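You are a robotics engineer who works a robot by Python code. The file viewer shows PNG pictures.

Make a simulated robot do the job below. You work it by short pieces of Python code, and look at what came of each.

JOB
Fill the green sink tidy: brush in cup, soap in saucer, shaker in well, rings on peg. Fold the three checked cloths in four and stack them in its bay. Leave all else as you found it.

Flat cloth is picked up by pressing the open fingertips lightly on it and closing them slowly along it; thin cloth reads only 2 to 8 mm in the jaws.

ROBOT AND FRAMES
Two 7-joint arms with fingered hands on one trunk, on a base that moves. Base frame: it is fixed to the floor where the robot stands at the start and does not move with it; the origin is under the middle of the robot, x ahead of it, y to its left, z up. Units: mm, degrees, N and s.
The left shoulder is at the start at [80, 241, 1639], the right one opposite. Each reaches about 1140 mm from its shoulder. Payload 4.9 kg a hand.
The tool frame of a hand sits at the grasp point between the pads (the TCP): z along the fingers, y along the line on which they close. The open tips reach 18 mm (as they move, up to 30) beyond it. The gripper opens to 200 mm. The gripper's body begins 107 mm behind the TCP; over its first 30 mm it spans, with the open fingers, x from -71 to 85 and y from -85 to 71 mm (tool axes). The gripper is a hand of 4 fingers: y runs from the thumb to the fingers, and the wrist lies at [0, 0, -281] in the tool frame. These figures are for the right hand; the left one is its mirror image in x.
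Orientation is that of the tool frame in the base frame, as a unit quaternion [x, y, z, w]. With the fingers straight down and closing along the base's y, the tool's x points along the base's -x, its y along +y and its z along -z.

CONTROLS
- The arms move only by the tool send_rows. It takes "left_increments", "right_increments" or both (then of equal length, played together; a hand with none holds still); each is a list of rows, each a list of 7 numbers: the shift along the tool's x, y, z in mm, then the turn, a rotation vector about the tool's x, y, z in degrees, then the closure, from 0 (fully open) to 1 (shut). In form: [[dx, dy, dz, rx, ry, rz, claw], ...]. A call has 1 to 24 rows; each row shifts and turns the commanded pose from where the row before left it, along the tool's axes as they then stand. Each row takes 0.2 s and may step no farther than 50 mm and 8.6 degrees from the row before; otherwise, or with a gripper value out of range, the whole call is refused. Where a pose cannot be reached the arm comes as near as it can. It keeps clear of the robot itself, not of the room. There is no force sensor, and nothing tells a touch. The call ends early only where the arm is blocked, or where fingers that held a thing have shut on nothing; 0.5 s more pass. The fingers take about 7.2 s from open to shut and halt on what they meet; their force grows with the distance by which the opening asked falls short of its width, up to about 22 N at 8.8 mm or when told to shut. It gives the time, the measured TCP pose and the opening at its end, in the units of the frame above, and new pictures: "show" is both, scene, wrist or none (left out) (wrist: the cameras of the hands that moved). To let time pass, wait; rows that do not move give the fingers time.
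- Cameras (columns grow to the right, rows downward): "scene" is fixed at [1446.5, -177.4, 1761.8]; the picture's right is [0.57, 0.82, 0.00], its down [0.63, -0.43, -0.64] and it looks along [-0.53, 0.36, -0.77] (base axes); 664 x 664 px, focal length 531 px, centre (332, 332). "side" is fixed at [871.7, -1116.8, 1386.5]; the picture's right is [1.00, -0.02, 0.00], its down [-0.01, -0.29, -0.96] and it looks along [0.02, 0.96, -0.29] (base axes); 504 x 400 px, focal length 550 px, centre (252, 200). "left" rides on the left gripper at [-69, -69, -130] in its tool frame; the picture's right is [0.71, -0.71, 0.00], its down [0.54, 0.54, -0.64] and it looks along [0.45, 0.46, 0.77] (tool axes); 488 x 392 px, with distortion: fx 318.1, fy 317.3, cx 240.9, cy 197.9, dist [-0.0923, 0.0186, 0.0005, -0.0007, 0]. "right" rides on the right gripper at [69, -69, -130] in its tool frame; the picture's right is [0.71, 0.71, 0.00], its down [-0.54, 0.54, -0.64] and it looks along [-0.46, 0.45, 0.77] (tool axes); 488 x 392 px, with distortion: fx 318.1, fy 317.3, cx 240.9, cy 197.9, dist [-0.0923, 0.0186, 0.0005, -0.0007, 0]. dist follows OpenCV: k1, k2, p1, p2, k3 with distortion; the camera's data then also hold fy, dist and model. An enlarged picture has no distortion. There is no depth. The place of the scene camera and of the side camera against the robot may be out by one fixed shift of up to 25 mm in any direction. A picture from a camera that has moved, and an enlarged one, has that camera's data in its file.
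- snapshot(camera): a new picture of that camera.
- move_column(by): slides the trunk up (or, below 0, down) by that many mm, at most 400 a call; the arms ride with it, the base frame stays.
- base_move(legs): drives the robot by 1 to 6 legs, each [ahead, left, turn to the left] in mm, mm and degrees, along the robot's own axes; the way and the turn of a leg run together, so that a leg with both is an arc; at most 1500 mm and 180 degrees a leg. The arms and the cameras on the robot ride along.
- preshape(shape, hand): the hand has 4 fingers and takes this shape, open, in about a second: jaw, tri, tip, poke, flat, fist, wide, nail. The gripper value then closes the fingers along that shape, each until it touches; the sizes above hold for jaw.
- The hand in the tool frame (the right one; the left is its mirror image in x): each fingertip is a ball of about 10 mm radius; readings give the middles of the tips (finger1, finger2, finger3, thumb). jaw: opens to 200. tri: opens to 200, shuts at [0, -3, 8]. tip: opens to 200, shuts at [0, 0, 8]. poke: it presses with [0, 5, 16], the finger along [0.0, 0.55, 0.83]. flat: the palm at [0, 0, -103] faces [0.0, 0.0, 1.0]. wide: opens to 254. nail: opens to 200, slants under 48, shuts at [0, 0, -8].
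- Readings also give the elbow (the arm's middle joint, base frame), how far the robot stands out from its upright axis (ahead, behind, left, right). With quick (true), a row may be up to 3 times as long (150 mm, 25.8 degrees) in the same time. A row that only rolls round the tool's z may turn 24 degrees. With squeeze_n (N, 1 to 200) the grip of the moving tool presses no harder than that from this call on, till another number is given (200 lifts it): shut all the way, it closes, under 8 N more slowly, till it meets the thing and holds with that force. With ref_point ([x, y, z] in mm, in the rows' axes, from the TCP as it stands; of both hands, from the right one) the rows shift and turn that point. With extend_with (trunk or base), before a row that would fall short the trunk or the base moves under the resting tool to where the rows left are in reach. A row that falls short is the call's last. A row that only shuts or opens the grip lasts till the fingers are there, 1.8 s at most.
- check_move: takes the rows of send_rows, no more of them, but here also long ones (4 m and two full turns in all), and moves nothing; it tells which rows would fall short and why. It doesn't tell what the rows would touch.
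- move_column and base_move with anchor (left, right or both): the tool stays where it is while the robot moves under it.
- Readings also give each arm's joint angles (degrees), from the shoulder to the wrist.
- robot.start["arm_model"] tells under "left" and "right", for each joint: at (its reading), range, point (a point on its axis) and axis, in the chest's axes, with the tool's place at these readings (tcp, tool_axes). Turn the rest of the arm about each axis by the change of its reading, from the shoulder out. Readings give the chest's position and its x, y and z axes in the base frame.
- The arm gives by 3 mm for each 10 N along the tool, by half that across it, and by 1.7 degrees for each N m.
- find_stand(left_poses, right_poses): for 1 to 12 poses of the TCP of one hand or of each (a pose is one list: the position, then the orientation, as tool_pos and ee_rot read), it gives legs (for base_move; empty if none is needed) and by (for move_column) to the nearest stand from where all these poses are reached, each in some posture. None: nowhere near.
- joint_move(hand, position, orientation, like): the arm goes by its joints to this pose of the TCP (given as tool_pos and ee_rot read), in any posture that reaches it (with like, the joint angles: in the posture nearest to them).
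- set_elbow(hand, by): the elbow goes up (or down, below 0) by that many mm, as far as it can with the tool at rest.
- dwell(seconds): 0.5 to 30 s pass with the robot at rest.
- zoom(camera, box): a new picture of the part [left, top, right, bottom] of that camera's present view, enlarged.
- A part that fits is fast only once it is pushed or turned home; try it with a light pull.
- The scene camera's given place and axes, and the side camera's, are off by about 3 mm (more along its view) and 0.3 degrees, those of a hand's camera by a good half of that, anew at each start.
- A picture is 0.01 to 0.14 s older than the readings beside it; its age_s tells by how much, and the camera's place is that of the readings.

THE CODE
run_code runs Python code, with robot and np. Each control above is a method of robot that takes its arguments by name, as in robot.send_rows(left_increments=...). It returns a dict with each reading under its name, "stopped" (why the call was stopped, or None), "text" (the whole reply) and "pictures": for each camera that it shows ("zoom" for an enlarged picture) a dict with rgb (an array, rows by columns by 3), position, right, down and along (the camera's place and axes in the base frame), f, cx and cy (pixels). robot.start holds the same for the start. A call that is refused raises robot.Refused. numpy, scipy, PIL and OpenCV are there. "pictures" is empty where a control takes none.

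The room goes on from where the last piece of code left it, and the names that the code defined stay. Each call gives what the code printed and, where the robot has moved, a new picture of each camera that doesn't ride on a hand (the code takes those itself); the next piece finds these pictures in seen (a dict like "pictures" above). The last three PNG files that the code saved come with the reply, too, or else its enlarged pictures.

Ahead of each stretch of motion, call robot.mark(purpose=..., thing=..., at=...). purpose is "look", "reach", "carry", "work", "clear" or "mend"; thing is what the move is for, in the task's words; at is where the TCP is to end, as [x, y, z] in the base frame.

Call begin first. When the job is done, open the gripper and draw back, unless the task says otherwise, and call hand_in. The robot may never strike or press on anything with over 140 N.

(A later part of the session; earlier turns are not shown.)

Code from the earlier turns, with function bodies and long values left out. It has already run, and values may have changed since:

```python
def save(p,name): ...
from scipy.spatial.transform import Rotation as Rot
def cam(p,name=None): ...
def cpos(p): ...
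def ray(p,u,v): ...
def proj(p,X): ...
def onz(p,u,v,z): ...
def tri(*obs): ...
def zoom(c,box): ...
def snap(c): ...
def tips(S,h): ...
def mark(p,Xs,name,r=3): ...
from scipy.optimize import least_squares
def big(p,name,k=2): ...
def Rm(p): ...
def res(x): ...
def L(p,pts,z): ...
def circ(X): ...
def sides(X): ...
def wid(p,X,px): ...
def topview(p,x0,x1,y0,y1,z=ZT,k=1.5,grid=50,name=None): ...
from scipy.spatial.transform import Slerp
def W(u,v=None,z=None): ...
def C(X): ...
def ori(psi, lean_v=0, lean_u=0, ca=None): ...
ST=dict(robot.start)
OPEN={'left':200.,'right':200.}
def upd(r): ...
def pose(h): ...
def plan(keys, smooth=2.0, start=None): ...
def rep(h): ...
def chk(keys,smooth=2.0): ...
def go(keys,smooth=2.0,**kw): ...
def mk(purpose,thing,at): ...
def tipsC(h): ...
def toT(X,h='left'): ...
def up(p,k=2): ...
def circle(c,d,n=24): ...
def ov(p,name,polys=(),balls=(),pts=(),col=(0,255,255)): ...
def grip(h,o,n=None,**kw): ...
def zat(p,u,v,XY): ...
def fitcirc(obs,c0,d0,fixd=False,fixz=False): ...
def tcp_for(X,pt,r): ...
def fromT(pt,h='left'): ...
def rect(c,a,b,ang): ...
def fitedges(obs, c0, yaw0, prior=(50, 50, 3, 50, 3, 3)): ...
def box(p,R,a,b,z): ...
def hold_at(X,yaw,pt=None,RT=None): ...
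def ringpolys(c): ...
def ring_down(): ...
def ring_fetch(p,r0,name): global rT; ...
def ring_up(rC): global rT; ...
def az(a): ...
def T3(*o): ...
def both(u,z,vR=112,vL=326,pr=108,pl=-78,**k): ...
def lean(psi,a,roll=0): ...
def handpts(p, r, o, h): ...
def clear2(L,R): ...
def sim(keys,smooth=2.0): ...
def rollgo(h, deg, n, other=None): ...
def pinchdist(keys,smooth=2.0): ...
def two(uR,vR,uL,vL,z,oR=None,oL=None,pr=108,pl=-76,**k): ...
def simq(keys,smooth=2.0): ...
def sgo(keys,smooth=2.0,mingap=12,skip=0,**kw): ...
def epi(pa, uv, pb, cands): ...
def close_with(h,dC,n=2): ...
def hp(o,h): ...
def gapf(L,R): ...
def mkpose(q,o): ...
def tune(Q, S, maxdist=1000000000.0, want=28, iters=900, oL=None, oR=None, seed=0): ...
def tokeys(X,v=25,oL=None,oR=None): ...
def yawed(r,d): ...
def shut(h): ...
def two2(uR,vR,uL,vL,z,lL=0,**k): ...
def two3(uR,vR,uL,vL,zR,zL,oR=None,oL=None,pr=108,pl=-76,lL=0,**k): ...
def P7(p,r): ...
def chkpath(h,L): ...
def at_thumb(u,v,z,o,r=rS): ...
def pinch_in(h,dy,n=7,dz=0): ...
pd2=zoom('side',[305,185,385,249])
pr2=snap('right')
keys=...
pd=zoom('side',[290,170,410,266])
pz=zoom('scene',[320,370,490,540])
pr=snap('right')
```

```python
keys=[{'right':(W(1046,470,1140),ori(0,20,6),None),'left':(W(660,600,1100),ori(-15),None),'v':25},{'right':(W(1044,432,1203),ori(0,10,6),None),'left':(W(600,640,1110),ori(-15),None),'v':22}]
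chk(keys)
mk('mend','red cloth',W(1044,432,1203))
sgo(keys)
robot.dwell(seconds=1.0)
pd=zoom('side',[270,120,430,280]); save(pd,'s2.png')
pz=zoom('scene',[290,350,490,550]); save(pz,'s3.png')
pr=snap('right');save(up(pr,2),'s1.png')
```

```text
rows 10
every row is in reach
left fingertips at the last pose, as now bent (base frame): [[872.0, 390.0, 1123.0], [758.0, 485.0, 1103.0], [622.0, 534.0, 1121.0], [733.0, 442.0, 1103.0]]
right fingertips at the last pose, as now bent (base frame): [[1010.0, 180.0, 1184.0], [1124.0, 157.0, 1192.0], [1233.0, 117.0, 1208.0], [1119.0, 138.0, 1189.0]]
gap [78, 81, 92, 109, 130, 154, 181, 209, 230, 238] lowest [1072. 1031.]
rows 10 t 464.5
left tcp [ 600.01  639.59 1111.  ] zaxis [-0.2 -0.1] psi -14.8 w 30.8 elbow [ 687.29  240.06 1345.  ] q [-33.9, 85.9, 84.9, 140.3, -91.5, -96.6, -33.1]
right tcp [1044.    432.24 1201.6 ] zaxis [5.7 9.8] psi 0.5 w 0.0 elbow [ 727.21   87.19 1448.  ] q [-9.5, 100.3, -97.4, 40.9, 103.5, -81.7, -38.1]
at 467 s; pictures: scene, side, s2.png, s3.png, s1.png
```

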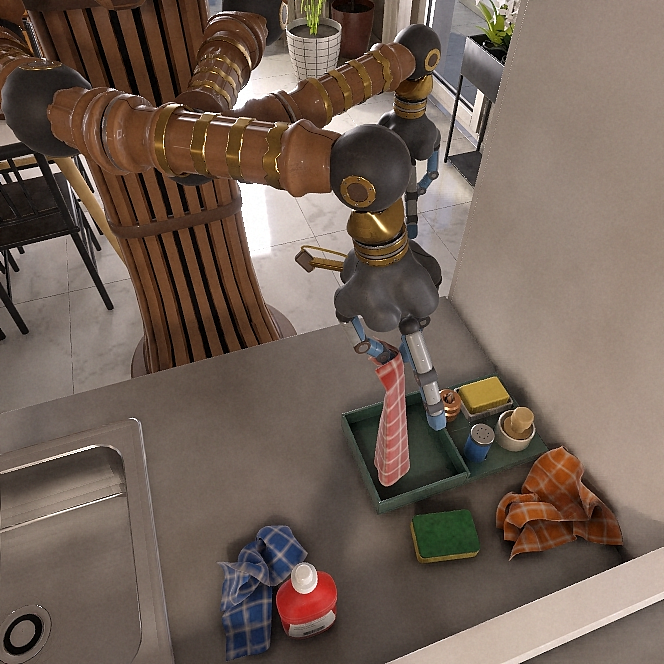

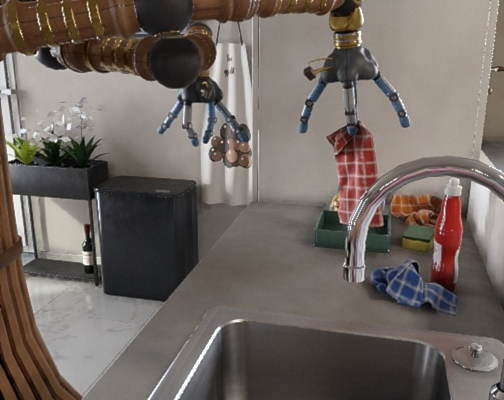

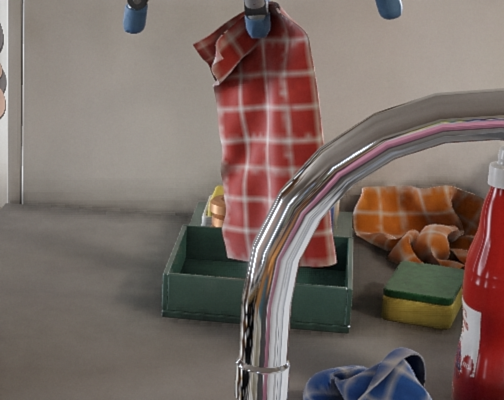

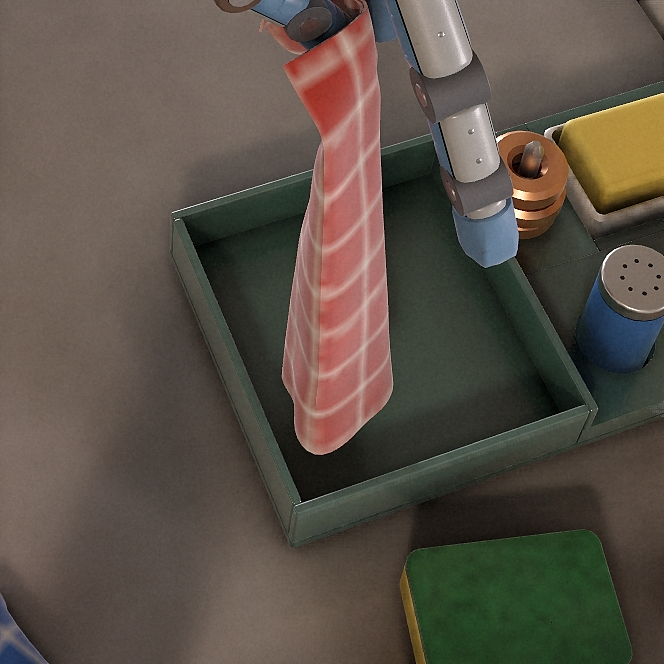

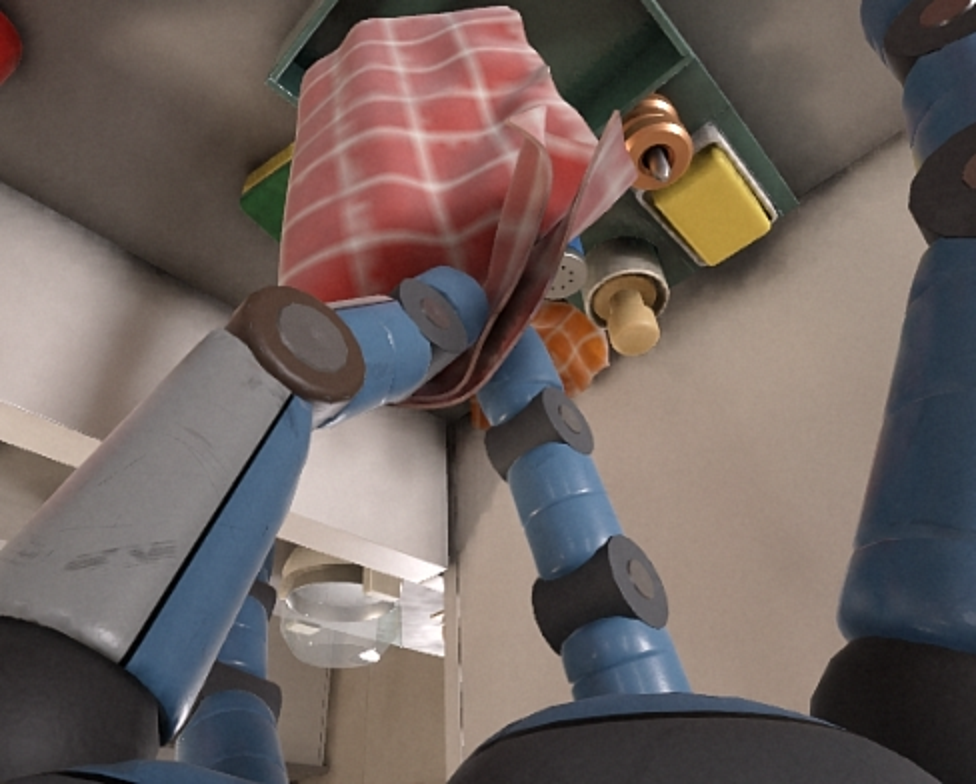

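```python
mk('clear','left elbow',pose('left')[0])
r=upd(robot.set_elbow(hand='left',by=-170));print(r['stopped']);rep('left')
pd=zoom('side',[320,190,400,254]); pz=zoom('scene',[350,430,430,510]); pr=snap('right')
save(pd,'s2.png');save(pz,'s3.png')
print(T3((zoom('side',[270,120,430,280]),335,265),(zoom('scene',[290,350,490,550]),318,453)))
keys=[{'right':(W(1044,430,1168),ori(0,12,6),None),'v':15},{'right':(W(1046,452,1135),ori(0,16,6),None),'v':15},
      {'right':(W(1049,505,1066),ori(0,27,7),None),'v':20},{'right':(W(1050,526,1038),ori(0,32,7),None),'v':18}]
chk(keys)
```

```text
None
left tcp [ 600.12  639.93 1110.9 ] zaxis [-0.3 -0. ] psi -14.8 w 30.8 elbow [ 671.72  271.09 1221.  ] q [-31.2, 68.4, 76.5, 140.3, -86.0, -114.9, -32.4]
[1128.22  397.97  971.92] [0.4, 0.4]
[1128.22  397.97  971.92]
rows 14
every row is in reach
right fingertips at the last pose, as now bent (base frame): [[1043.0, 273.0, 1020.0], [1156.0, 248.0, 1033.0], [1263.0, 205.0, 1047.0], [1152.0, 231.0, 1023.0]]
at 470 s; pictures: scene, side, s2.png, s3.png
```

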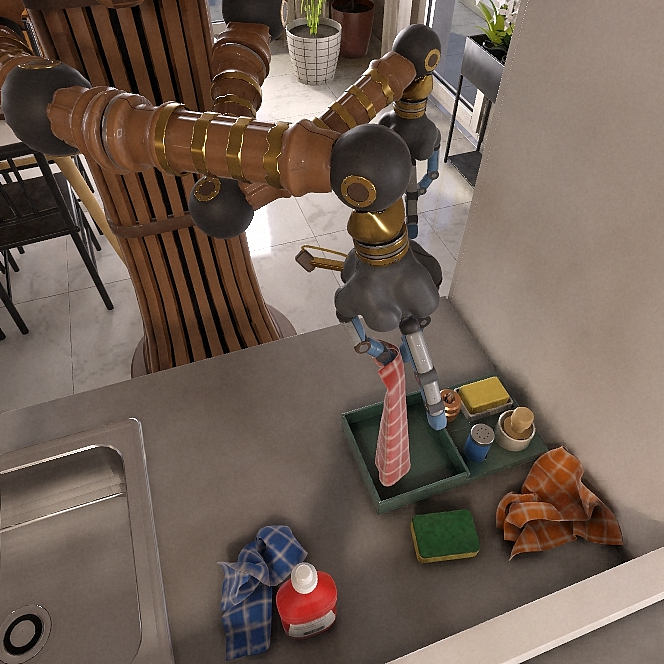

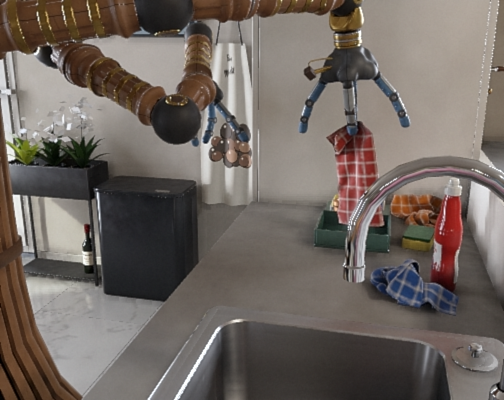

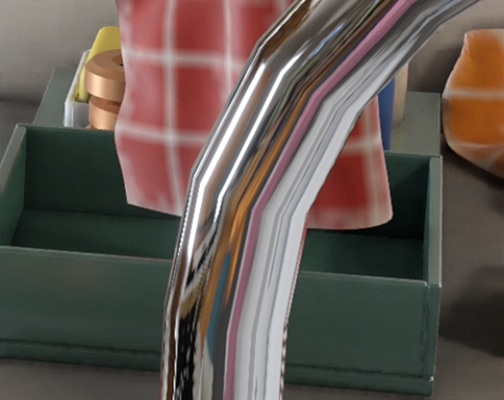

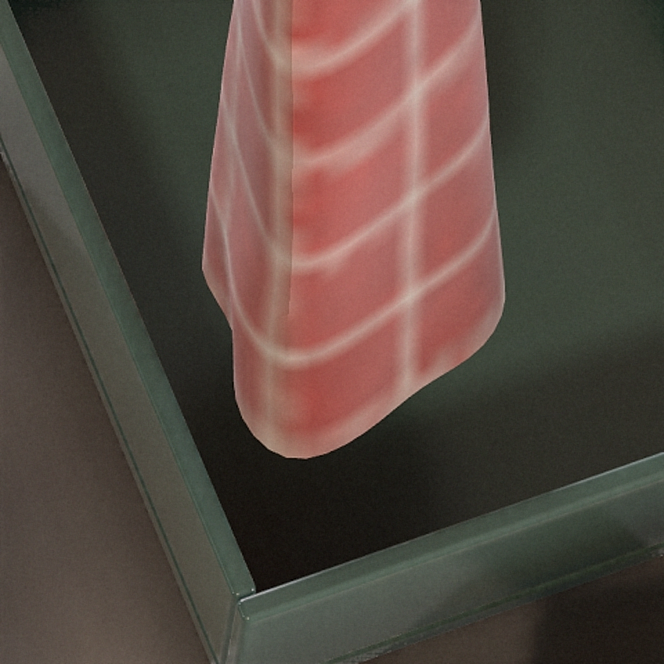

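```python
keys=[{'right':(W(1034,428,1172),ori(0,12,6),None),'v':14},{'right':(W(1034,423,1152),ori(0,13,6),None),'v':12},{'right':(W(1038,446,1120),ori(0,17,6),None),'v':15},
      {'right':(W(1048,500,1066),ori(0,27,7),None),'v':20},{'right':(W(1053,524,1038),ori(0,32,7),None),'v':18}]
mk('work','red cloth',W(1053,524,1038))
sgo(keys)
pd=zoom('side',[290,170,410,266]); save(pd,'s2.png')
pz=zoom('scene',[320,370,490,540]); save(pz,'s3.png')
pr=snap('right');save(up(pr,2),'s1.png')
```

```text
gap [236, 233, 229, 228, 228, 224, 220, 215, 211, 208, 206, 206, 208, 211, 212] lowest [1093. 1009.]
rows 15 t 473.6
right tcp [1053.66  524.07 1037.9 ] zaxis [ 6.6 32. ] psi 1.9 w 0.0 elbow [ 732.18   80.24 1321.  ] q [-8.5, 82.9, -90.8, 41.0, 102.5, -55.2, -44.0]
at 475 s; pictures: scene, side, s2.png, s3.png, s1.png
```

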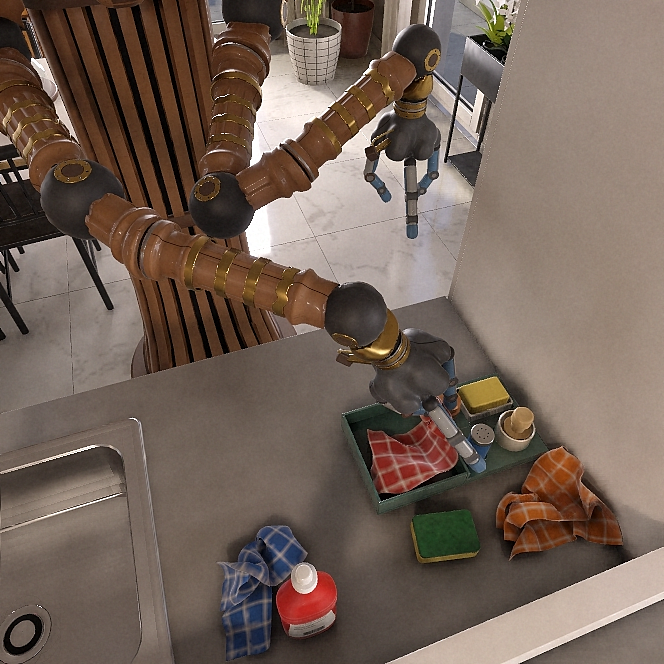

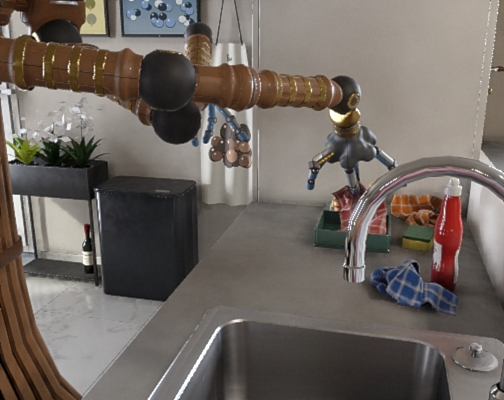

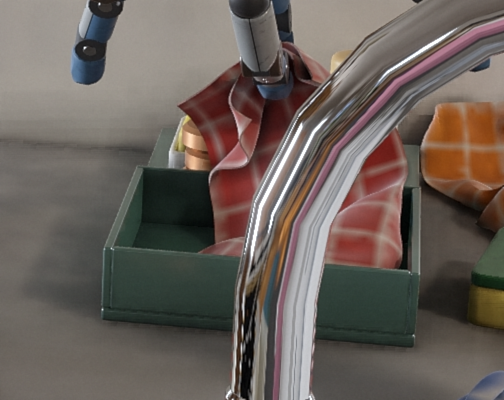

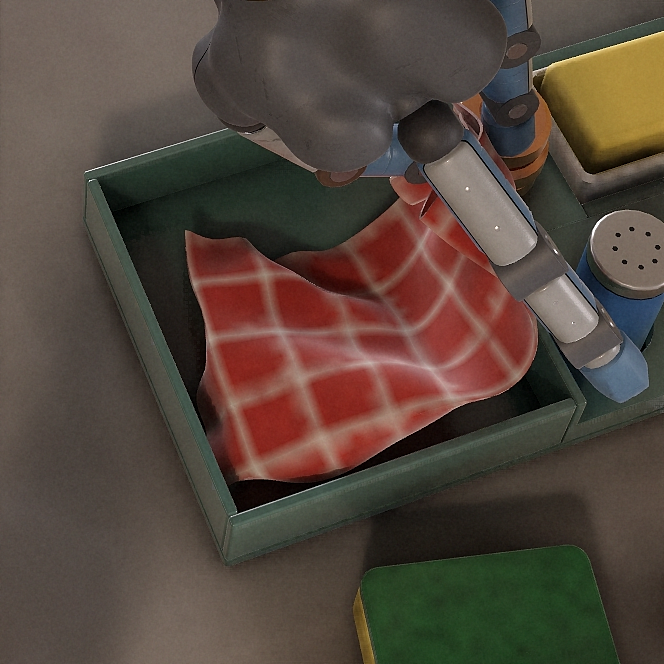

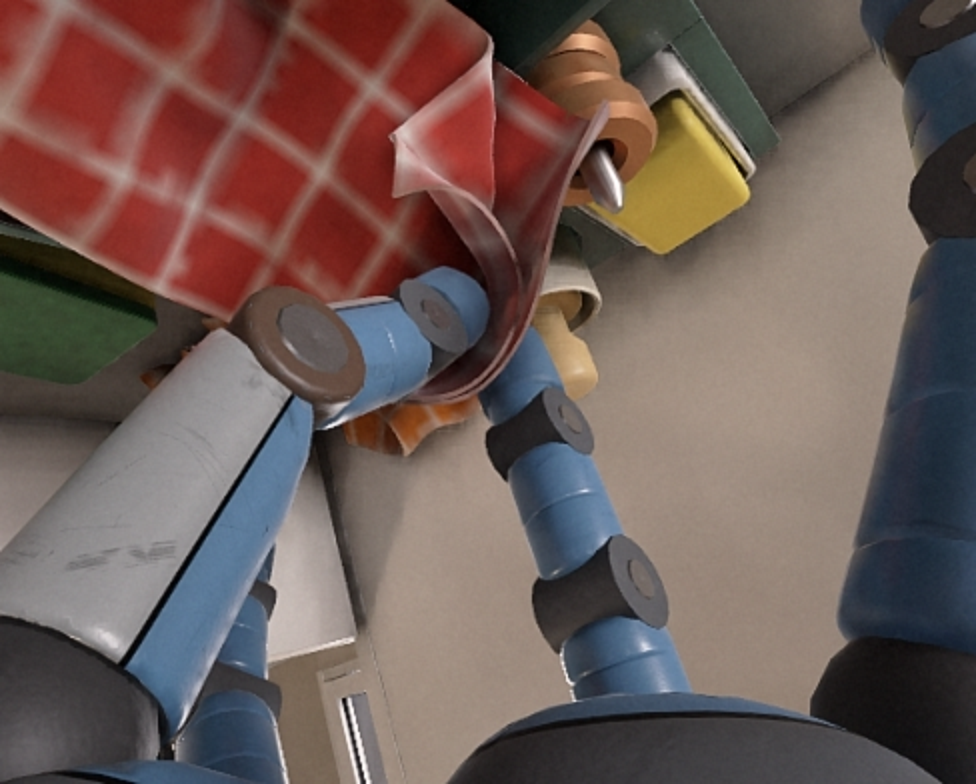

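```python
keys=[{'right':(W(1045,475,1130),ori(0,20,6),None),'v':28},{'right':(W(1020,400,1205),ori(0,12,3),None),'v':30},{'right':(W(975,200,1200),ori(0,10,0),None),'v':40},
      {'right':(W(950,-20,1180),ori(0,10,0),None),'v':38},{'right':(W(948,-72,1160),ori(0,10,0),None),'v':20},{'right':(W(948,-72,1105),ori(0,10,0),None),'v':18}]
chk(keys)
mk('mend','red cloth',W(948,-72,1105))
sgo(keys)
pd=zoom('side',[170,200,370,360]); save(pd,'s2.png')
pr=snap('right');save(up(pr,2),'s1.png')
```

```text
rows 27
every row is in reach
right fingertips at the last pose, as now bent (base frame): [[786.0, -284.0, 1099.0], [900.0, -306.0, 1095.0], [1010.0, -344.0, 1100.0], [895.0, -325.0, 1092.0]]
gap [210, 206, 202, 202, 205, 212, 223, 237, 256, 281, 309, 332, 357, 385, 414, 445, 477, 506, 534, 559, 578, 594, 605, 609, 610, 612, 612] lowest [1093. 1015.]
rows 27 t 484.4
right tcp [ 948.94  -72.67 1105.6 ] zaxis [ 0.5 10. ] psi 0.1 w 0.0 elbow [ 611.8  -363.02 1428.  ] q [53.4, 97.3, -96.2, 94.5, 103.9, -76.3, -49.1]
at 485 s; pictures: scene, side, s2.png, s1.png
```

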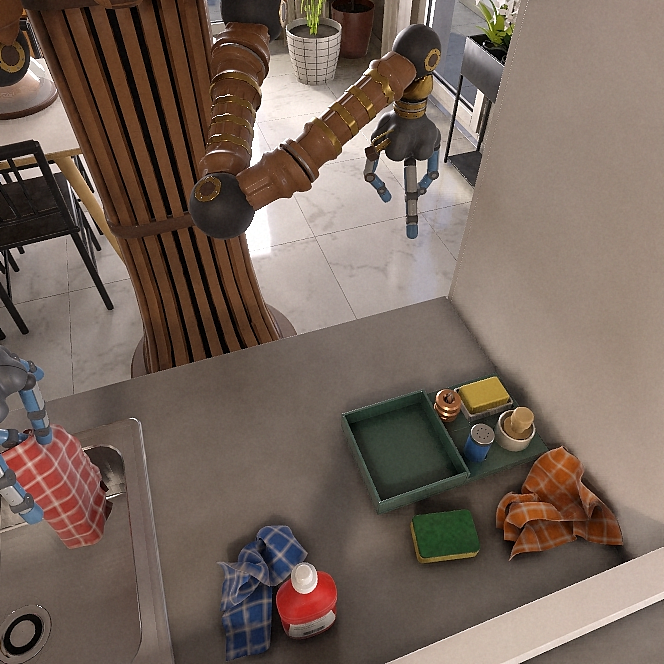

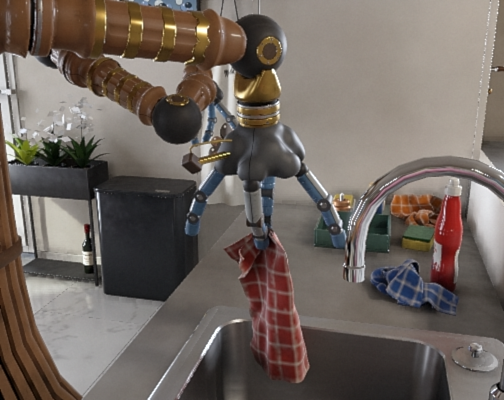

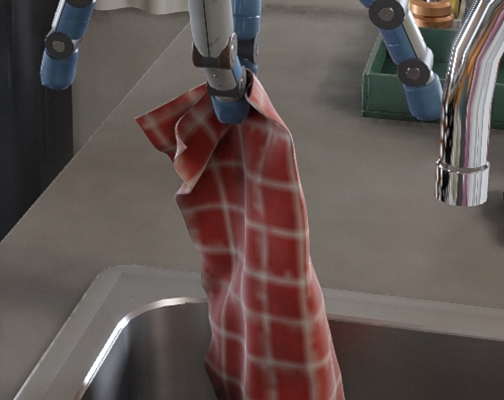

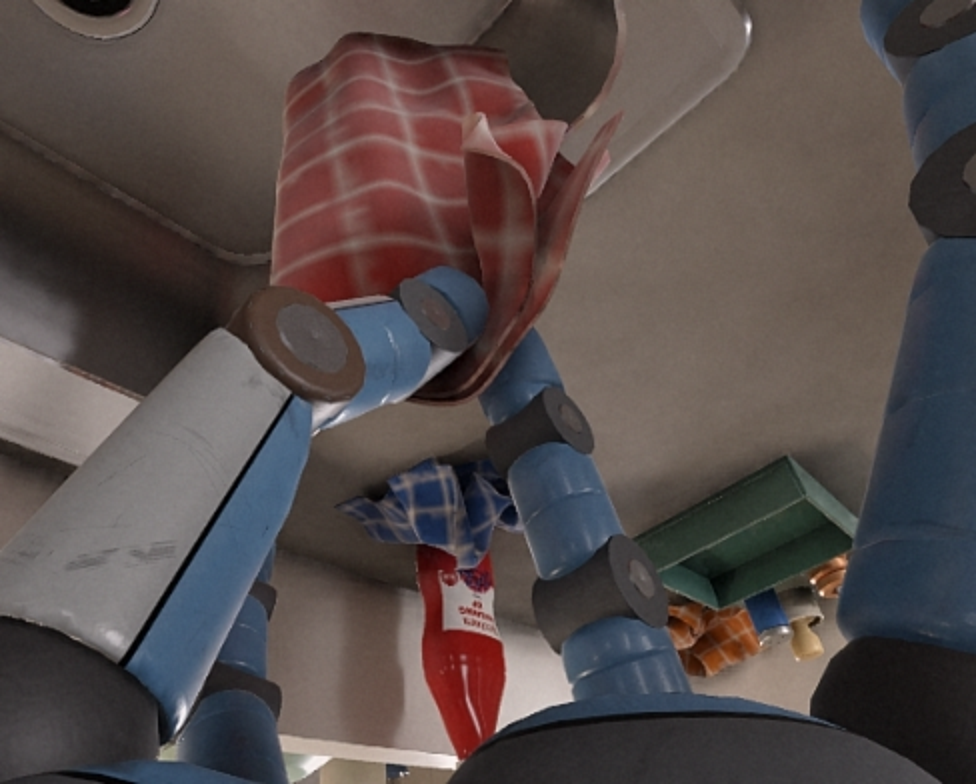

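```python
keys=[{'right':(W(948,10,1092),ori(0,12),None),'v':25},{'right':(W(951,72,1060),ori(0,14),None),'v':25},{'right':(W(954,118,1025),ori(0,14),None),'v':22},{'right':(W(956,140,1008),ori(0,14),None),'v':15}]
mk('work','red cloth',W(956,140,1008))
sgo(keys)
pd=zoom('side',[215,235,355,347]); save(pd,'s2.png')
pz=zoom('scene',[70,380,270,580]); save(pz,'s3.png')
pr=snap('right');save(up(pr,2),'s1.png')
```

```text
gap [607, 593, 573, 554, 537, 520, 502, 486, 471, 458, 448, 442, 440] lowest [1093.  988.]
rows 13 t 487.9
right tcp [ 954.94  140.24 1007.2 ] zaxis [-0.1 13.9] psi 0.2 w 0.0 elbow [ 702.49 -245.55 1362.  ] q [34.2, 89.4, -101.2, 90.1, 97.3, -67.3, -34.6]
at 489 s; pictures: scene, side, s2.png, s3.png, s1.png
```

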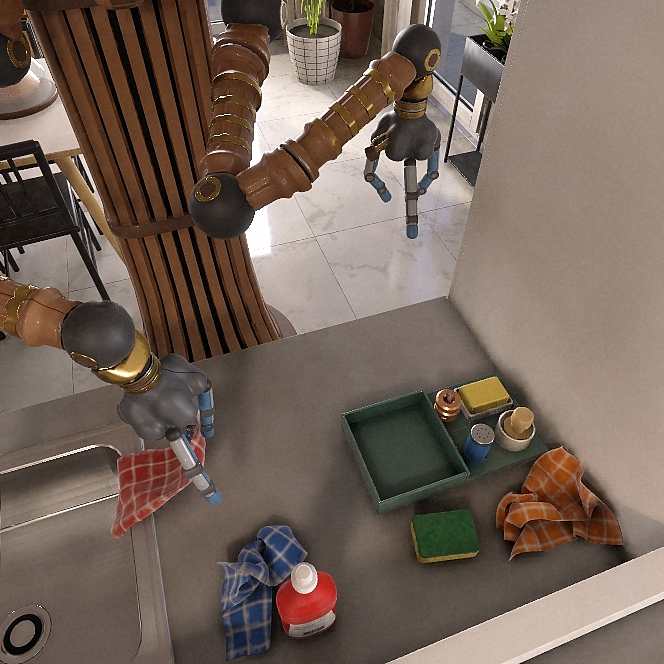

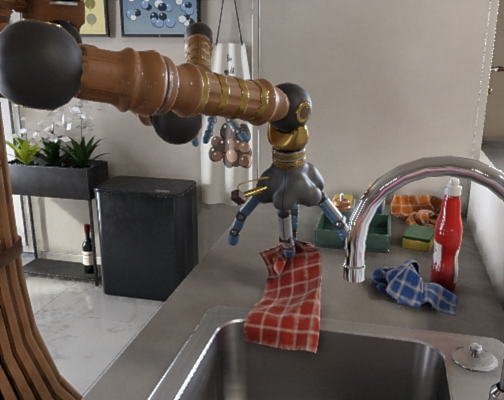

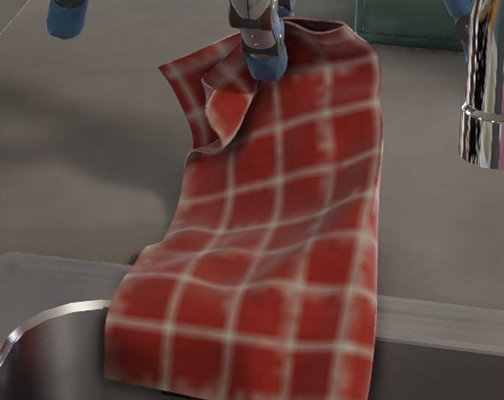

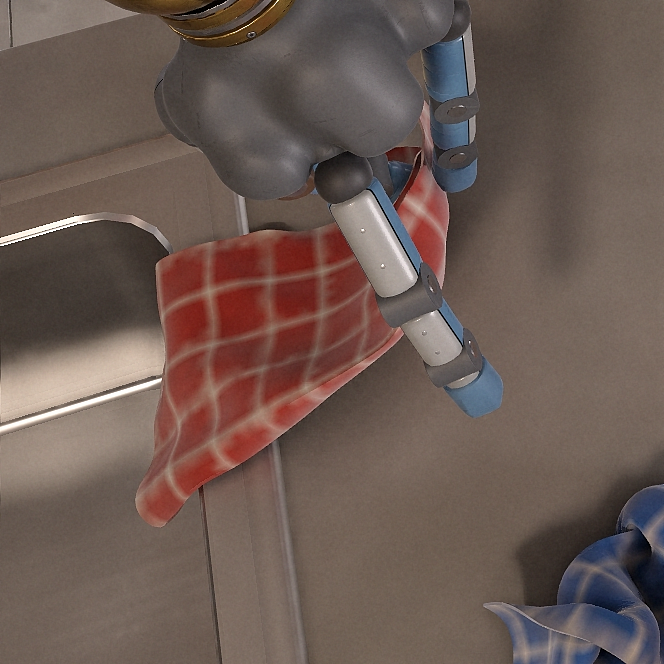

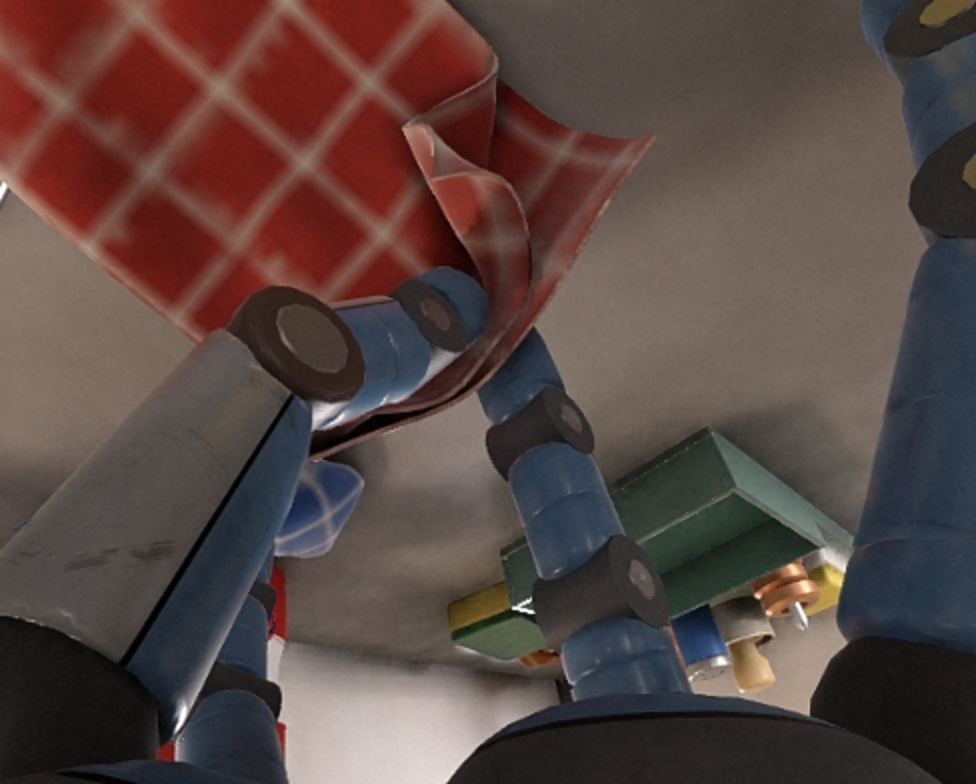

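```python
pd=zoom('side',[225,290,335,378]); save(pd,'s2.png')
pz2=zoom('scene',[90,440,190,540]); save(pz2,'s3.png')
print(tipsC('right'))
pr2=up(pr,2)
sd=zoom('side',[215,235,355,347])
T3((pr2,655,136),(sd,158,67));T3((pr2,402,128),(sd,205,112));T3((pr2,497,58),(sd,187,153))
```

```text
[[ 839.63  141.23 1002.22]
 [ 954.2   150.78  997.45]
 [1071.23  142.42 1001.43]
 [ 954.85  131.59  993.42]]
[891.41 142.89 978.51] [0.3, 0.3]
[929.9   95.07 976.52] [2.0, 2.0]
[912.43 117.16 939.65] [1.4, 1.4]
at 492 s; pictures: s2.png, s3.png
```

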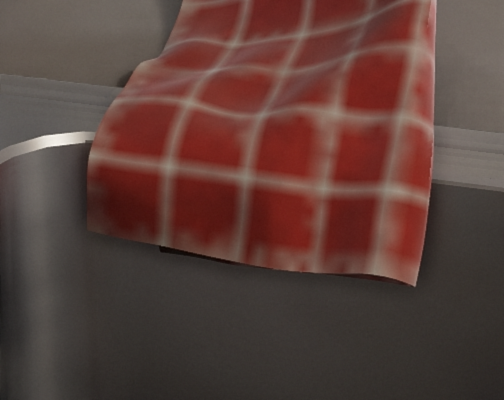

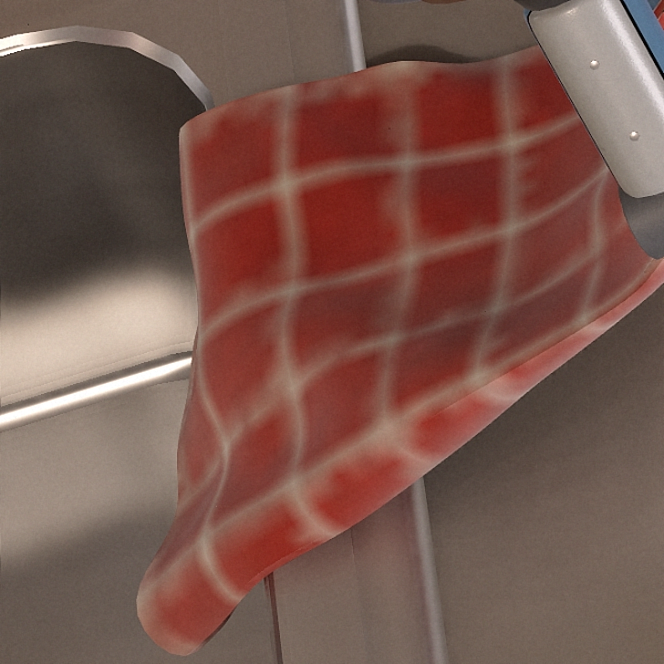

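```python
def chk2(L,step=150,ang=45):
    cur={h:[*pose(h)] for h in('left','right')};rows={h:[] for h in cur};idx=[]
    for k in L:
        n=1
        for h in cur:
            P,R_=k.get(h,cur[h])[:2];n=max(n,int(np.ceil(np.degrees((cur[h][1].inv()*R_).magnitude())/ang)),int(np.ceil(np.linalg.norm(P-cur[h][0])/step)))
        for h in cur:
            P,R_=k.get(h,cur[h])[:2];p,r=cur[h];sl=Slerp([0,1],Rot.concatenate([r,R_]));p0=p.copy()
            for i in range(1,n+1):
                q=p0+(P-p0)*i/n;s=sl(i/n)
                rows[h].append([*map(float,r.inv().apply(q-p)),*map(float,np.degrees((r.inv()*s).as_rotvec())),1-OPEN[h]/200]);p,r=q,s
            cur[h]=[P,R_]
        idx.append(len(rows['left']))
    t=robot.check_move(left_increments=rows['left'],right_increments=rows['right'])['text']
    print(idx,'|'.join(l for l in t.split('\n') if 'fingertips' not in l)[:900])
def H(v,z,lv=0,lvR=None,uL=731,uR=935): return {'left':(W(uL,v,z),ori(14,lv),0),'right':(W(uR,v,z),ori(16,lv if lvR is None else lvR),0)}
pre=[{'left':(W(800,330,1195),ori(-76)),'right':(W(850,120,1195),ori(-74))},{'left':(W(750,130,1195),ori(-30)),'right':(W(895,-15,1195),ori(-28))}]
for lvR in(0,15):
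    chk2(pre+[H(-60,1195,0,lvR),H(-55,1160,0,lvR),H(95,1055,0,lvR),H(150,1012,0,lvR),H(60,1000,0,lvR),H(-12,939,0,lvR)])
print(gapf(H(0,1000)['left'],H(0,1000)['right']),gapf(H(0,1000,0,15)['left'],H(0,1000,0,15)['right']))
```

```text
[3, 5, 7, 8, 10, 11, 12, 13] left hand would fall short: row 5, 6, 7, 8, 9 (row 5: the arm would meet the other arm; short by 79.0 mm and 17.0 degrees; another posture of the arm reaches the last pose; with extend_with the robot looks for a place from which the rows are in reach)|right hand would fall short: row 9 (row 9: the arm would meet the other arm; short by 89.0 mm and 0.0 degrees; another posture of the arm reaches the last pose; with extend_with the robot looks for a place from which the rows are in reach)
[3, 5, 7, 8, 10, 11, 12, 13] left hand would fall short: row 5, 6, 7, 8, 9 (row 5: the arm would meet the other arm; short by 79.0 mm and 17.0 degrees; another posture of the arm reaches the last pose; with extend_with the robot looks for a place from which the rows are in reach)|right hand would fall short: row 9 (row 9: the arm would meet the other arm; short by 66.0 mm and 0.0 degrees; another posture of the arm reaches the last pose; with extend_with the robot looks for a place from which the rows are in reach)
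29.158607362525206 34.433001263065314
at 495 s; pictures: scene, side
```

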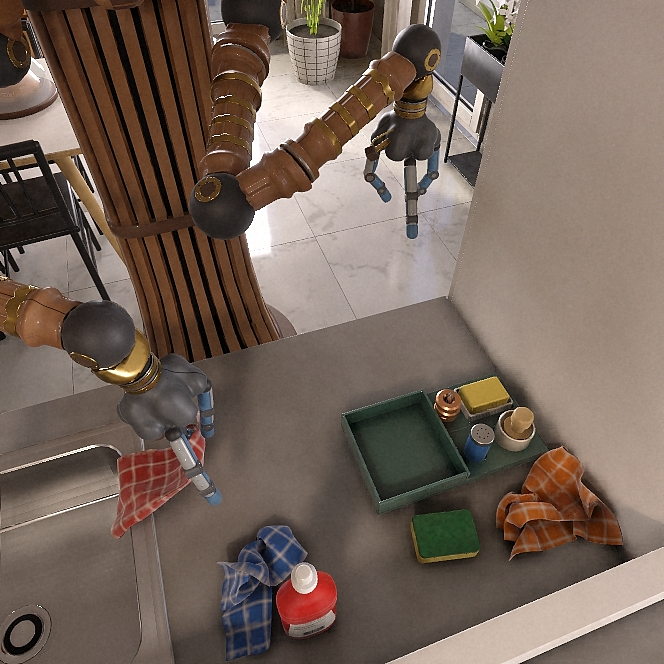

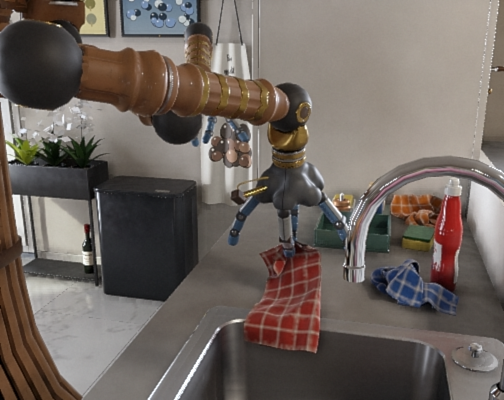

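```python
P=W(630,480,1160);R_=lean(-60,50)
mk('mend','red cloth',P)
try:
    r=upd(robot.joint_move(hand='left',position=[float(a) for a in P],orientation=[float(a) for a in R_.as_quat()],like=[75,65,-80,125,95,-65,-90]))
    print(r['stopped'],ST['clock'])
except robot.Refused as e: print('refused',e)
rep('left');rep('right')
```

```text
refused it found no way there; nothing moved
left tcp [ 600.03  639.9  1110.8 ] zaxis [-0.2 -0.1] psi -14.8 w 30.8 elbow [ 674.1  273.8 1221. ] q [-30.7, 68.8, 76.5, 140.2, -86.1, -115.0, -32.8]
right tcp [ 954.94  140.24 1007.2 ] zaxis [-0.1 13.9] psi 0.2 w 0.0 elbow [ 702.49 -245.55 1362.  ] q [34.2, 89.4, -101.2, 90.1, 97.3, -67.3, -34.6]
at 495 s; pictures: scene, side
```

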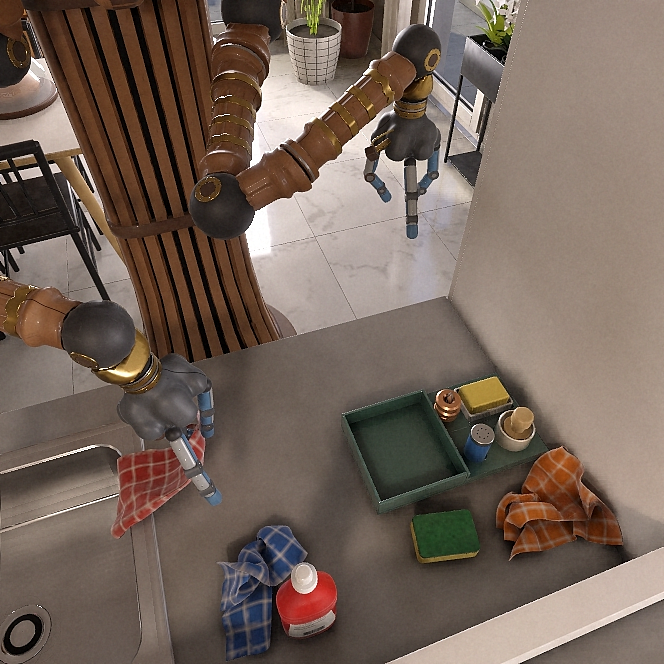

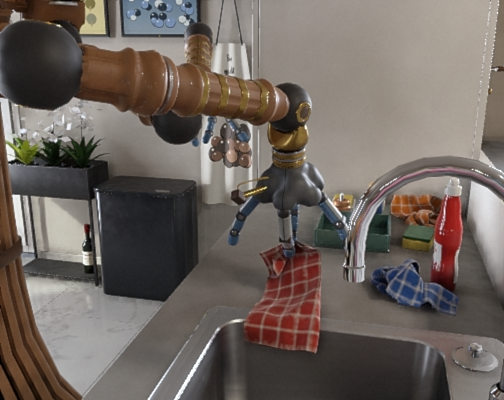

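```python
AM=robot.start['arm_model']
def chestT():
    A=np.array(ST['chest axes'],float);return np.array(ST['chest position'],float),A
print({k:ST[k] for k in ST if 'chest' in k or 'trunk' in k})
def fk(h,q,all=False):
    m=AM[h];Rr=np.eye(3);t=np.zeros(3);pts=[]
    for i in range(7):
        p=np.array(m['point'][i]);pts.append(Rr@p+t)
        Ri=Rot.from_rotvec(np.array(m['axis'][i])/np.linalg.norm(m['axis'][i])*np.radians(q[i]-m['at'][i])).as_matrix()
        t=t+Rr@(p-Ri@p);Rr=Rr@Ri
    P=Rr@np.array(m['tcp'])+t;M=Rr@np.array(m['tool_axes']).T
    c,A=chestT();A=A.T
    if all: return c+A@P,Rot.from_matrix(A@M),[c+A@x for x in pts]
    return c+A@P,Rot.from_matrix(A@M)
for h in('left','right'):
    P,R_,pts=fk(h,ST[h+'_joint angles'],True);print(C(P),C(pose(h)[0]),np.degrees((R_.inv()*pose(h)[1]).magnitude()),C(pts[3]),C(ST[h+'_elbow']))
def ik(h,P,R_,q0,w=0.02):
    lo,hi=np.array(AM[h]['range']).T;q0=np.clip(np.array(q0,float),lo+1,hi-1)
    def f(q):
        p,r=fk(h,q);return np.r_[p-P,300*(r*R_.inv()).as_rotvec(),w*(q-q0)]
    s=least_squares(f,q0,bounds=(lo,hi));return s.x,np.linalg.norm(s.fun[:6])
def family(h,P,R_):
    out=[]
    for q3 in range(-120,121,20):
        best=None
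        for q0 in([-0.5*q3,70,q3,110,-np.sign(q3)*90,-70,0],[-0.4*q3,20,q3,110,-0.8*q3,-40,0]):
            lo,hi=np.array(AM[h]['range']).T
            def f(q):
                p,r=fk(h,q);return np.r_[p-P,300*(r*R_.inv()).as_rotvec(),3*(q[2]-q3)]
            s=least_squares(f,np.clip(q0,lo+1,hi-1),bounds=(lo,hi))
            if best is None or s.cost<best.cost: best=s
        if best.cost<2: print(np.round(best.x).astype(int),np.round(C(fk(h,best.x,True)[2][3])))
family('left',W(850,380,1120),lean(-35,75))
```

```text
{'trunk travel left (down, up)': [-393.0, 447.0], 'chest position': [260.7, 130.9, 1374.4], 'chest axes': [[0.974, -0.2263, -0.0022], [0.2263, 0.974, 0.0027], [0.0015, -0.0031, 1.0]]}
[ 593.64  638.98 1112.93] [ 600.03  639.9  1110.8 ] 0.3523159195805025 [ 670.56  269.8  1223.12] [ 674.1  273.8 1221. ]
[ 948.63  139.36 1009.93] [ 954.94  140.24 1007.2 ] 0.19170973830224514 [ 698.17 -249.58 1361.48] [ 702.49 -245.55 1362.  ]
[  74   89 -120  136  152   28   14] [ 423.  862. 1347.]
[  95   36 -100  136   49  -46   84] [ 292.  696. 1009.]
[ 95  -2 -80 136  50 -78  54] [325. 433. 928.]
[ 74  -1 -60 136  51 -76  55] [322. 444. 928.]
[ 54   0 -40 136  51 -76  56] [321. 446. 928.]
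[ 34   0 -20 136  51 -76  56] [321. 448. 928.]
[ 14   0   0 136  51 -76  56] [320. 449. 928.]
[ -6   0  20 136  51 -76  56] [320. 449. 928.]
[-26   0  40 136  51 -76  56] [320. 451. 928.]
[-46  -1  60 136  51 -75  56] [319. 453. 928.]
[-67  -2  80 136  51 -74  57] [316. 464. 928.]
[ -67   36  100  136   38 -103   29] [ 428.  223. 1008.]
at 495 s; pictures: none, as the robot has not moved
```

```python
def H2(v,z,uR=731,uL=935): return {'left':(W(uL,v,z),ori(-166),0),'right':(W(uR,v,z),ori(18),0)}
tail=[{'left':(W(850,330,1195),ori(-76)),'right':(W(850,120,1195),ori(108))},{'left':(W(905,130,1195),ori(-121)),'right':(W(760,-15,1195),ori(63))},H2(-60,1195),H2(95,1055),H2(150,1012),H2(-12,939)]
for A in[lean(10,90),lean(-20,90),lean(-40,95)]:
  for PA in[W(900,480,1230),W(860,380,1250)]:
    chk2([{'left':(PA,A),'right':(W(900,50,1285),ori(0))},{'left':(W(850,380,1130),lean(-80,85))}]+tail,step=200,ang=50)
```

```text
[2, 4, 7, 9, 10, 12, 13, 14] left hand would fall short: row 1, 2, 3, 10, 11 (row 1: joint 4 at its end (1 is at the shoulder); short by 94.0 mm and 24.0 degrees; the last pose is in reach with the trunk moved by 200.0 mm; with extend_with the robot looks for a place from which the rows are in reach)|right hand would fall short: row 11 (row 11: the arm would meet the other arm; short by 94.0 mm and 0.0 degrees; another posture of the arm reaches the last pose; with extend_with the robot looks for a place from which the rows are in reach)
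[2, 4, 7, 9, 10, 12, 13, 14] left hand would fall short: row 1, 2, 3, 4, 10, 11 (row 1: joint 4 at its end (1 is at the shoulder); short by 131.0 mm and 31.0 degrees; the last pose is in reach with the trunk moved by 200.0 mm; with extend_with the robot looks for a place from which the rows are in reach)|right hand would fall short: row 11 (row 11: the arm would meet the other arm; short by 94.0 mm and 0.0 degrees; another posture of the arm reaches the last pose; with extend_with the robot looks for a place from which the rows are in reach)
[2, 4, 7, 9, 10, 12, 13, 14] left hand would fall short: row 10, 11 (row 10: the arm would meet the other arm; short by 150.0 mm and 35.0 degrees; the last pose is in reach with the trunk moved by 200.0 mm; with extend_with the robot looks for a place from which the rows are in reach)|right hand would fall short: row 11 (row 11: the arm would meet the other arm; short by 94.0 mm and 0.0 degrees; another posture of the arm reaches the last pose; with extend_with the robot looks for a place from which the rows are in reach)
[2, 4, 7, 9, 10, 12, 13, 14] left hand would fall short: row 1, 2, 3, 10, 11 (row 1: joint 4 at its end (1 is at the shoulder); short by 98.0 mm and 23.0 degrees; the last pose is in reach with the trunk moved by 200.0 mm; with extend_with the robot looks for a place from which the rows are in reach)|right hand would fall short: row 11 (row 11: the arm would meet the other arm; short by 94.0 mm and 0.0 degrees; another posture of the arm reaches the last pose; with extend_with the robot looks for a place from which the rows are in reach)
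[2, 3, 6, 8, 9, 11, 12, 13] left hand would fall short: row 2, 3, 9, 10 (row 2: joint 3, 6 at its end (1 is at the shoulder); short by 5.0 mm and 2.0 degrees; the last pose is in reach with the trunk moved by 200.0 mm; with extend_with the robot looks for a place from which the rows are in reach)|right hand would fall short: row 10 (row 10: the arm would meet the other arm; short by 94.0 mm and 0.0 degrees; another posture of the arm reaches the last pose; with extend_with the robot looks for a place from which the rows are in reach)
[2, 3, 6, 8, 9, 11, 12, 13] left hand would fall short: row 1, 2, 3, 9, 10 (row 1: joint 4 at its end (1 is at the shoulder); short by 11.0 mm and 3.0 degrees; the last pose is in reach with the trunk moved by 200.0 mm; with extend_with the robot looks for a place from which the rows are in reach)|right hand would fall short: row 10 (row 10: the arm would meet the other arm; short by 94.0 mm and 0.0 degrees; another posture of the arm reaches the last pose; with extend_with the robot looks for a place from which the rows are in reach)
at 498 s; pictures: scene, side
```

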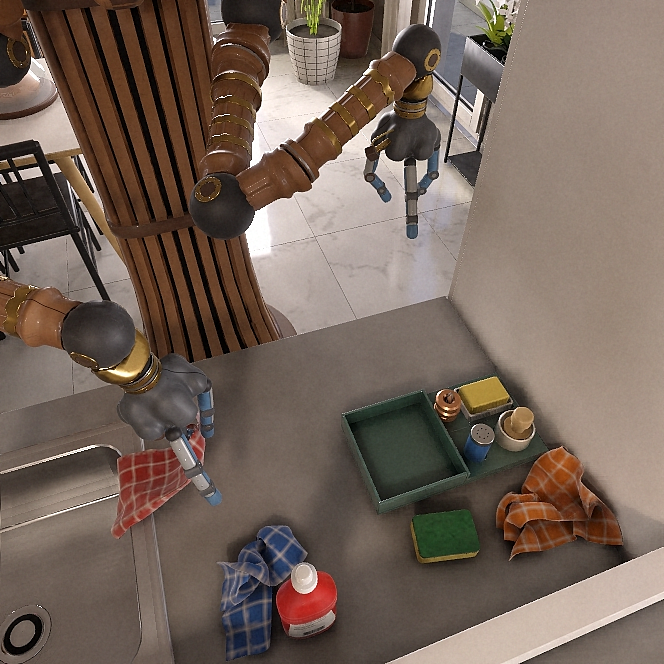

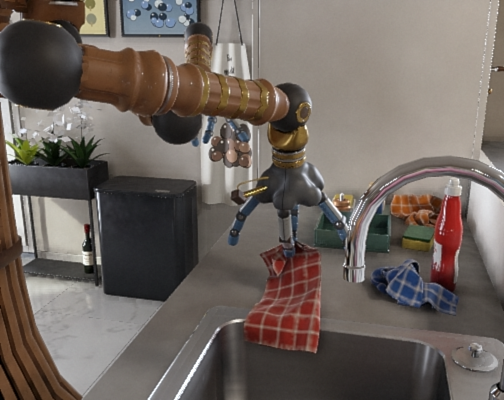

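```python
qs=np.array(ST['left_joint angles'],float)
PG,RG=W(850,400,1125),lean(-75,75)
family('left',PG,RG)
def sweep(Q,h='left'):
    for a,b in zip(Q[:-1],Q[1:]):
        a=np.array(a,float);b=np.array(b,float);p0=fk(h,a)[0];p1=fk(h,b)[0];print('seg')
        for t in np.linspace(0,1,7):
            p,r,pts=fk(h,a*(1-t)+b*t,True);hp_,rr=handpts(p,r,30,h);hc=C(hp_)
            d=p1-p0;s=np.clip((p-p0)@d/(d@d),0,1)
            print(' tcp',np.round(C(p)),'dev',round(np.linalg.norm(p-p0-s*d)),'sink',round(min(p0[2],p1[2])-p[2]),'elb',np.round(C(pts[3])),'wr',np.round(C(pts[5])),'low',round((hc[:,2]-rr).min()),'maxv',round((hc[:,1]+rr).max()),'gap',round(gapf((p,r,30),(*pose('right'),0))))
qv=[-5,22,0,118,0,-70,-50]
qg,e=ik('left',PG,RG,[60,45,-80,115,90,-60,-60]);print(np.round(qg),e)
sweep([qs,qv,qg])
```

```text
[  76   73 -100  108  143  -44   10] [ 410.  845. 1239.]
[ 76  49 -80 108 114 -65  30] [ 393.  762. 1087.]
[ 68  33 -60 108 100 -82  36] [ 408.  670. 1013.]
[ 54  25 -40 108  93 -92  37] [428. 605. 986.]
[  39   22  -20  108   88 -100   37] [445. 558. 975.]
[  22   21    0  108   84 -106   37] [462. 519. 972.]
[   6   22   20  108   79 -113   36] [481. 480. 975.]
[ 77.  58. -88. 108. 123. -56.  25.] 0.009207266491538505
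seg
 tcp [ 594.  639. 1113.] dev 0 sink 0 elb [ 671.  270. 1223.] wr [ 593.  640. 1394.] low 1095 maxv 725 gap 442
 tcp [ 667.  739. 1173.] dev 136 sink -60 elb [ 662.  305. 1175.] wr [ 624.  631. 1429.] low 1146 maxv 813 gap 485
 tcp [ 759.  780. 1250.] dev 239 sink -137 elb [ 645.  338. 1129.] wr [ 662.  605. 1446.] low 1215 maxv 878 gap 493
 tcp [ 863.  754. 1306.] dev 286 sink -193 elb [ 618.  368. 1085.] wr [ 704.  566. 1440.] low 1240 maxv 865 gap 455
 tcp [ 962.  668. 1314.] dev 259 sink -201 elb [ 583.  394. 1044.] wr [ 743.  518. 1407.] low 1219 maxv 782 gap 370
 tcp [1030.  542. 1265.] dev 158 sink -152 elb [ 540.  414. 1008.] wr [ 773.  465. 1347.] low 1154 maxv 652 gap 243
 tcp [1048.  396. 1172.] dev 0 sink -59 elb [489. 427. 977.] wr [ 785.  410. 1267.] low 1060 maxv 499 gap 92
seg
 tcp [1048.  396. 1172.] dev 0 sink -47 elb [489. 427. 977.] wr [ 785.  410. 1267.] low 1060 maxv 499 gap 92
 tcp [1058.  330. 1236.] dev 92 sink -111 elb [ 526.  473. 1000.] wr [ 802.  424. 1305.] low 1153 maxv 476 gap 51
 tcp [1039.  286. 1268.] dev 146 sink -143 elb [ 546.  535. 1025.] wr [ 815.  445. 1328.] low 1190 maxv 497 gap 42
 tcp [1002.  269. 1260.] dev 160 sink -135 elb [ 544.  606. 1052.] wr [ 824.  475. 1329.] low 1184 maxv 527 gap 60
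 tcp [ 955.  285. 1222.] dev 133 sink -97 elb [ 518.  679. 1080.] wr [ 827.  520. 1307.] low 1154 maxv 572 gap 103
 tcp [ 903.  330. 1173.] dev 76 sink -48 elb [ 467.  747. 1109.] wr [ 816.  582. 1261.] low 1051 maxv 634 gap 145
 tcp [ 850.  400. 1125.] dev 0 sink 0 elb [ 394.  802. 1139.] wr [ 780.  662. 1198.] low 976 maxv 714 gap 202
at 498 s; pictures: none, as the robot has not moved
```

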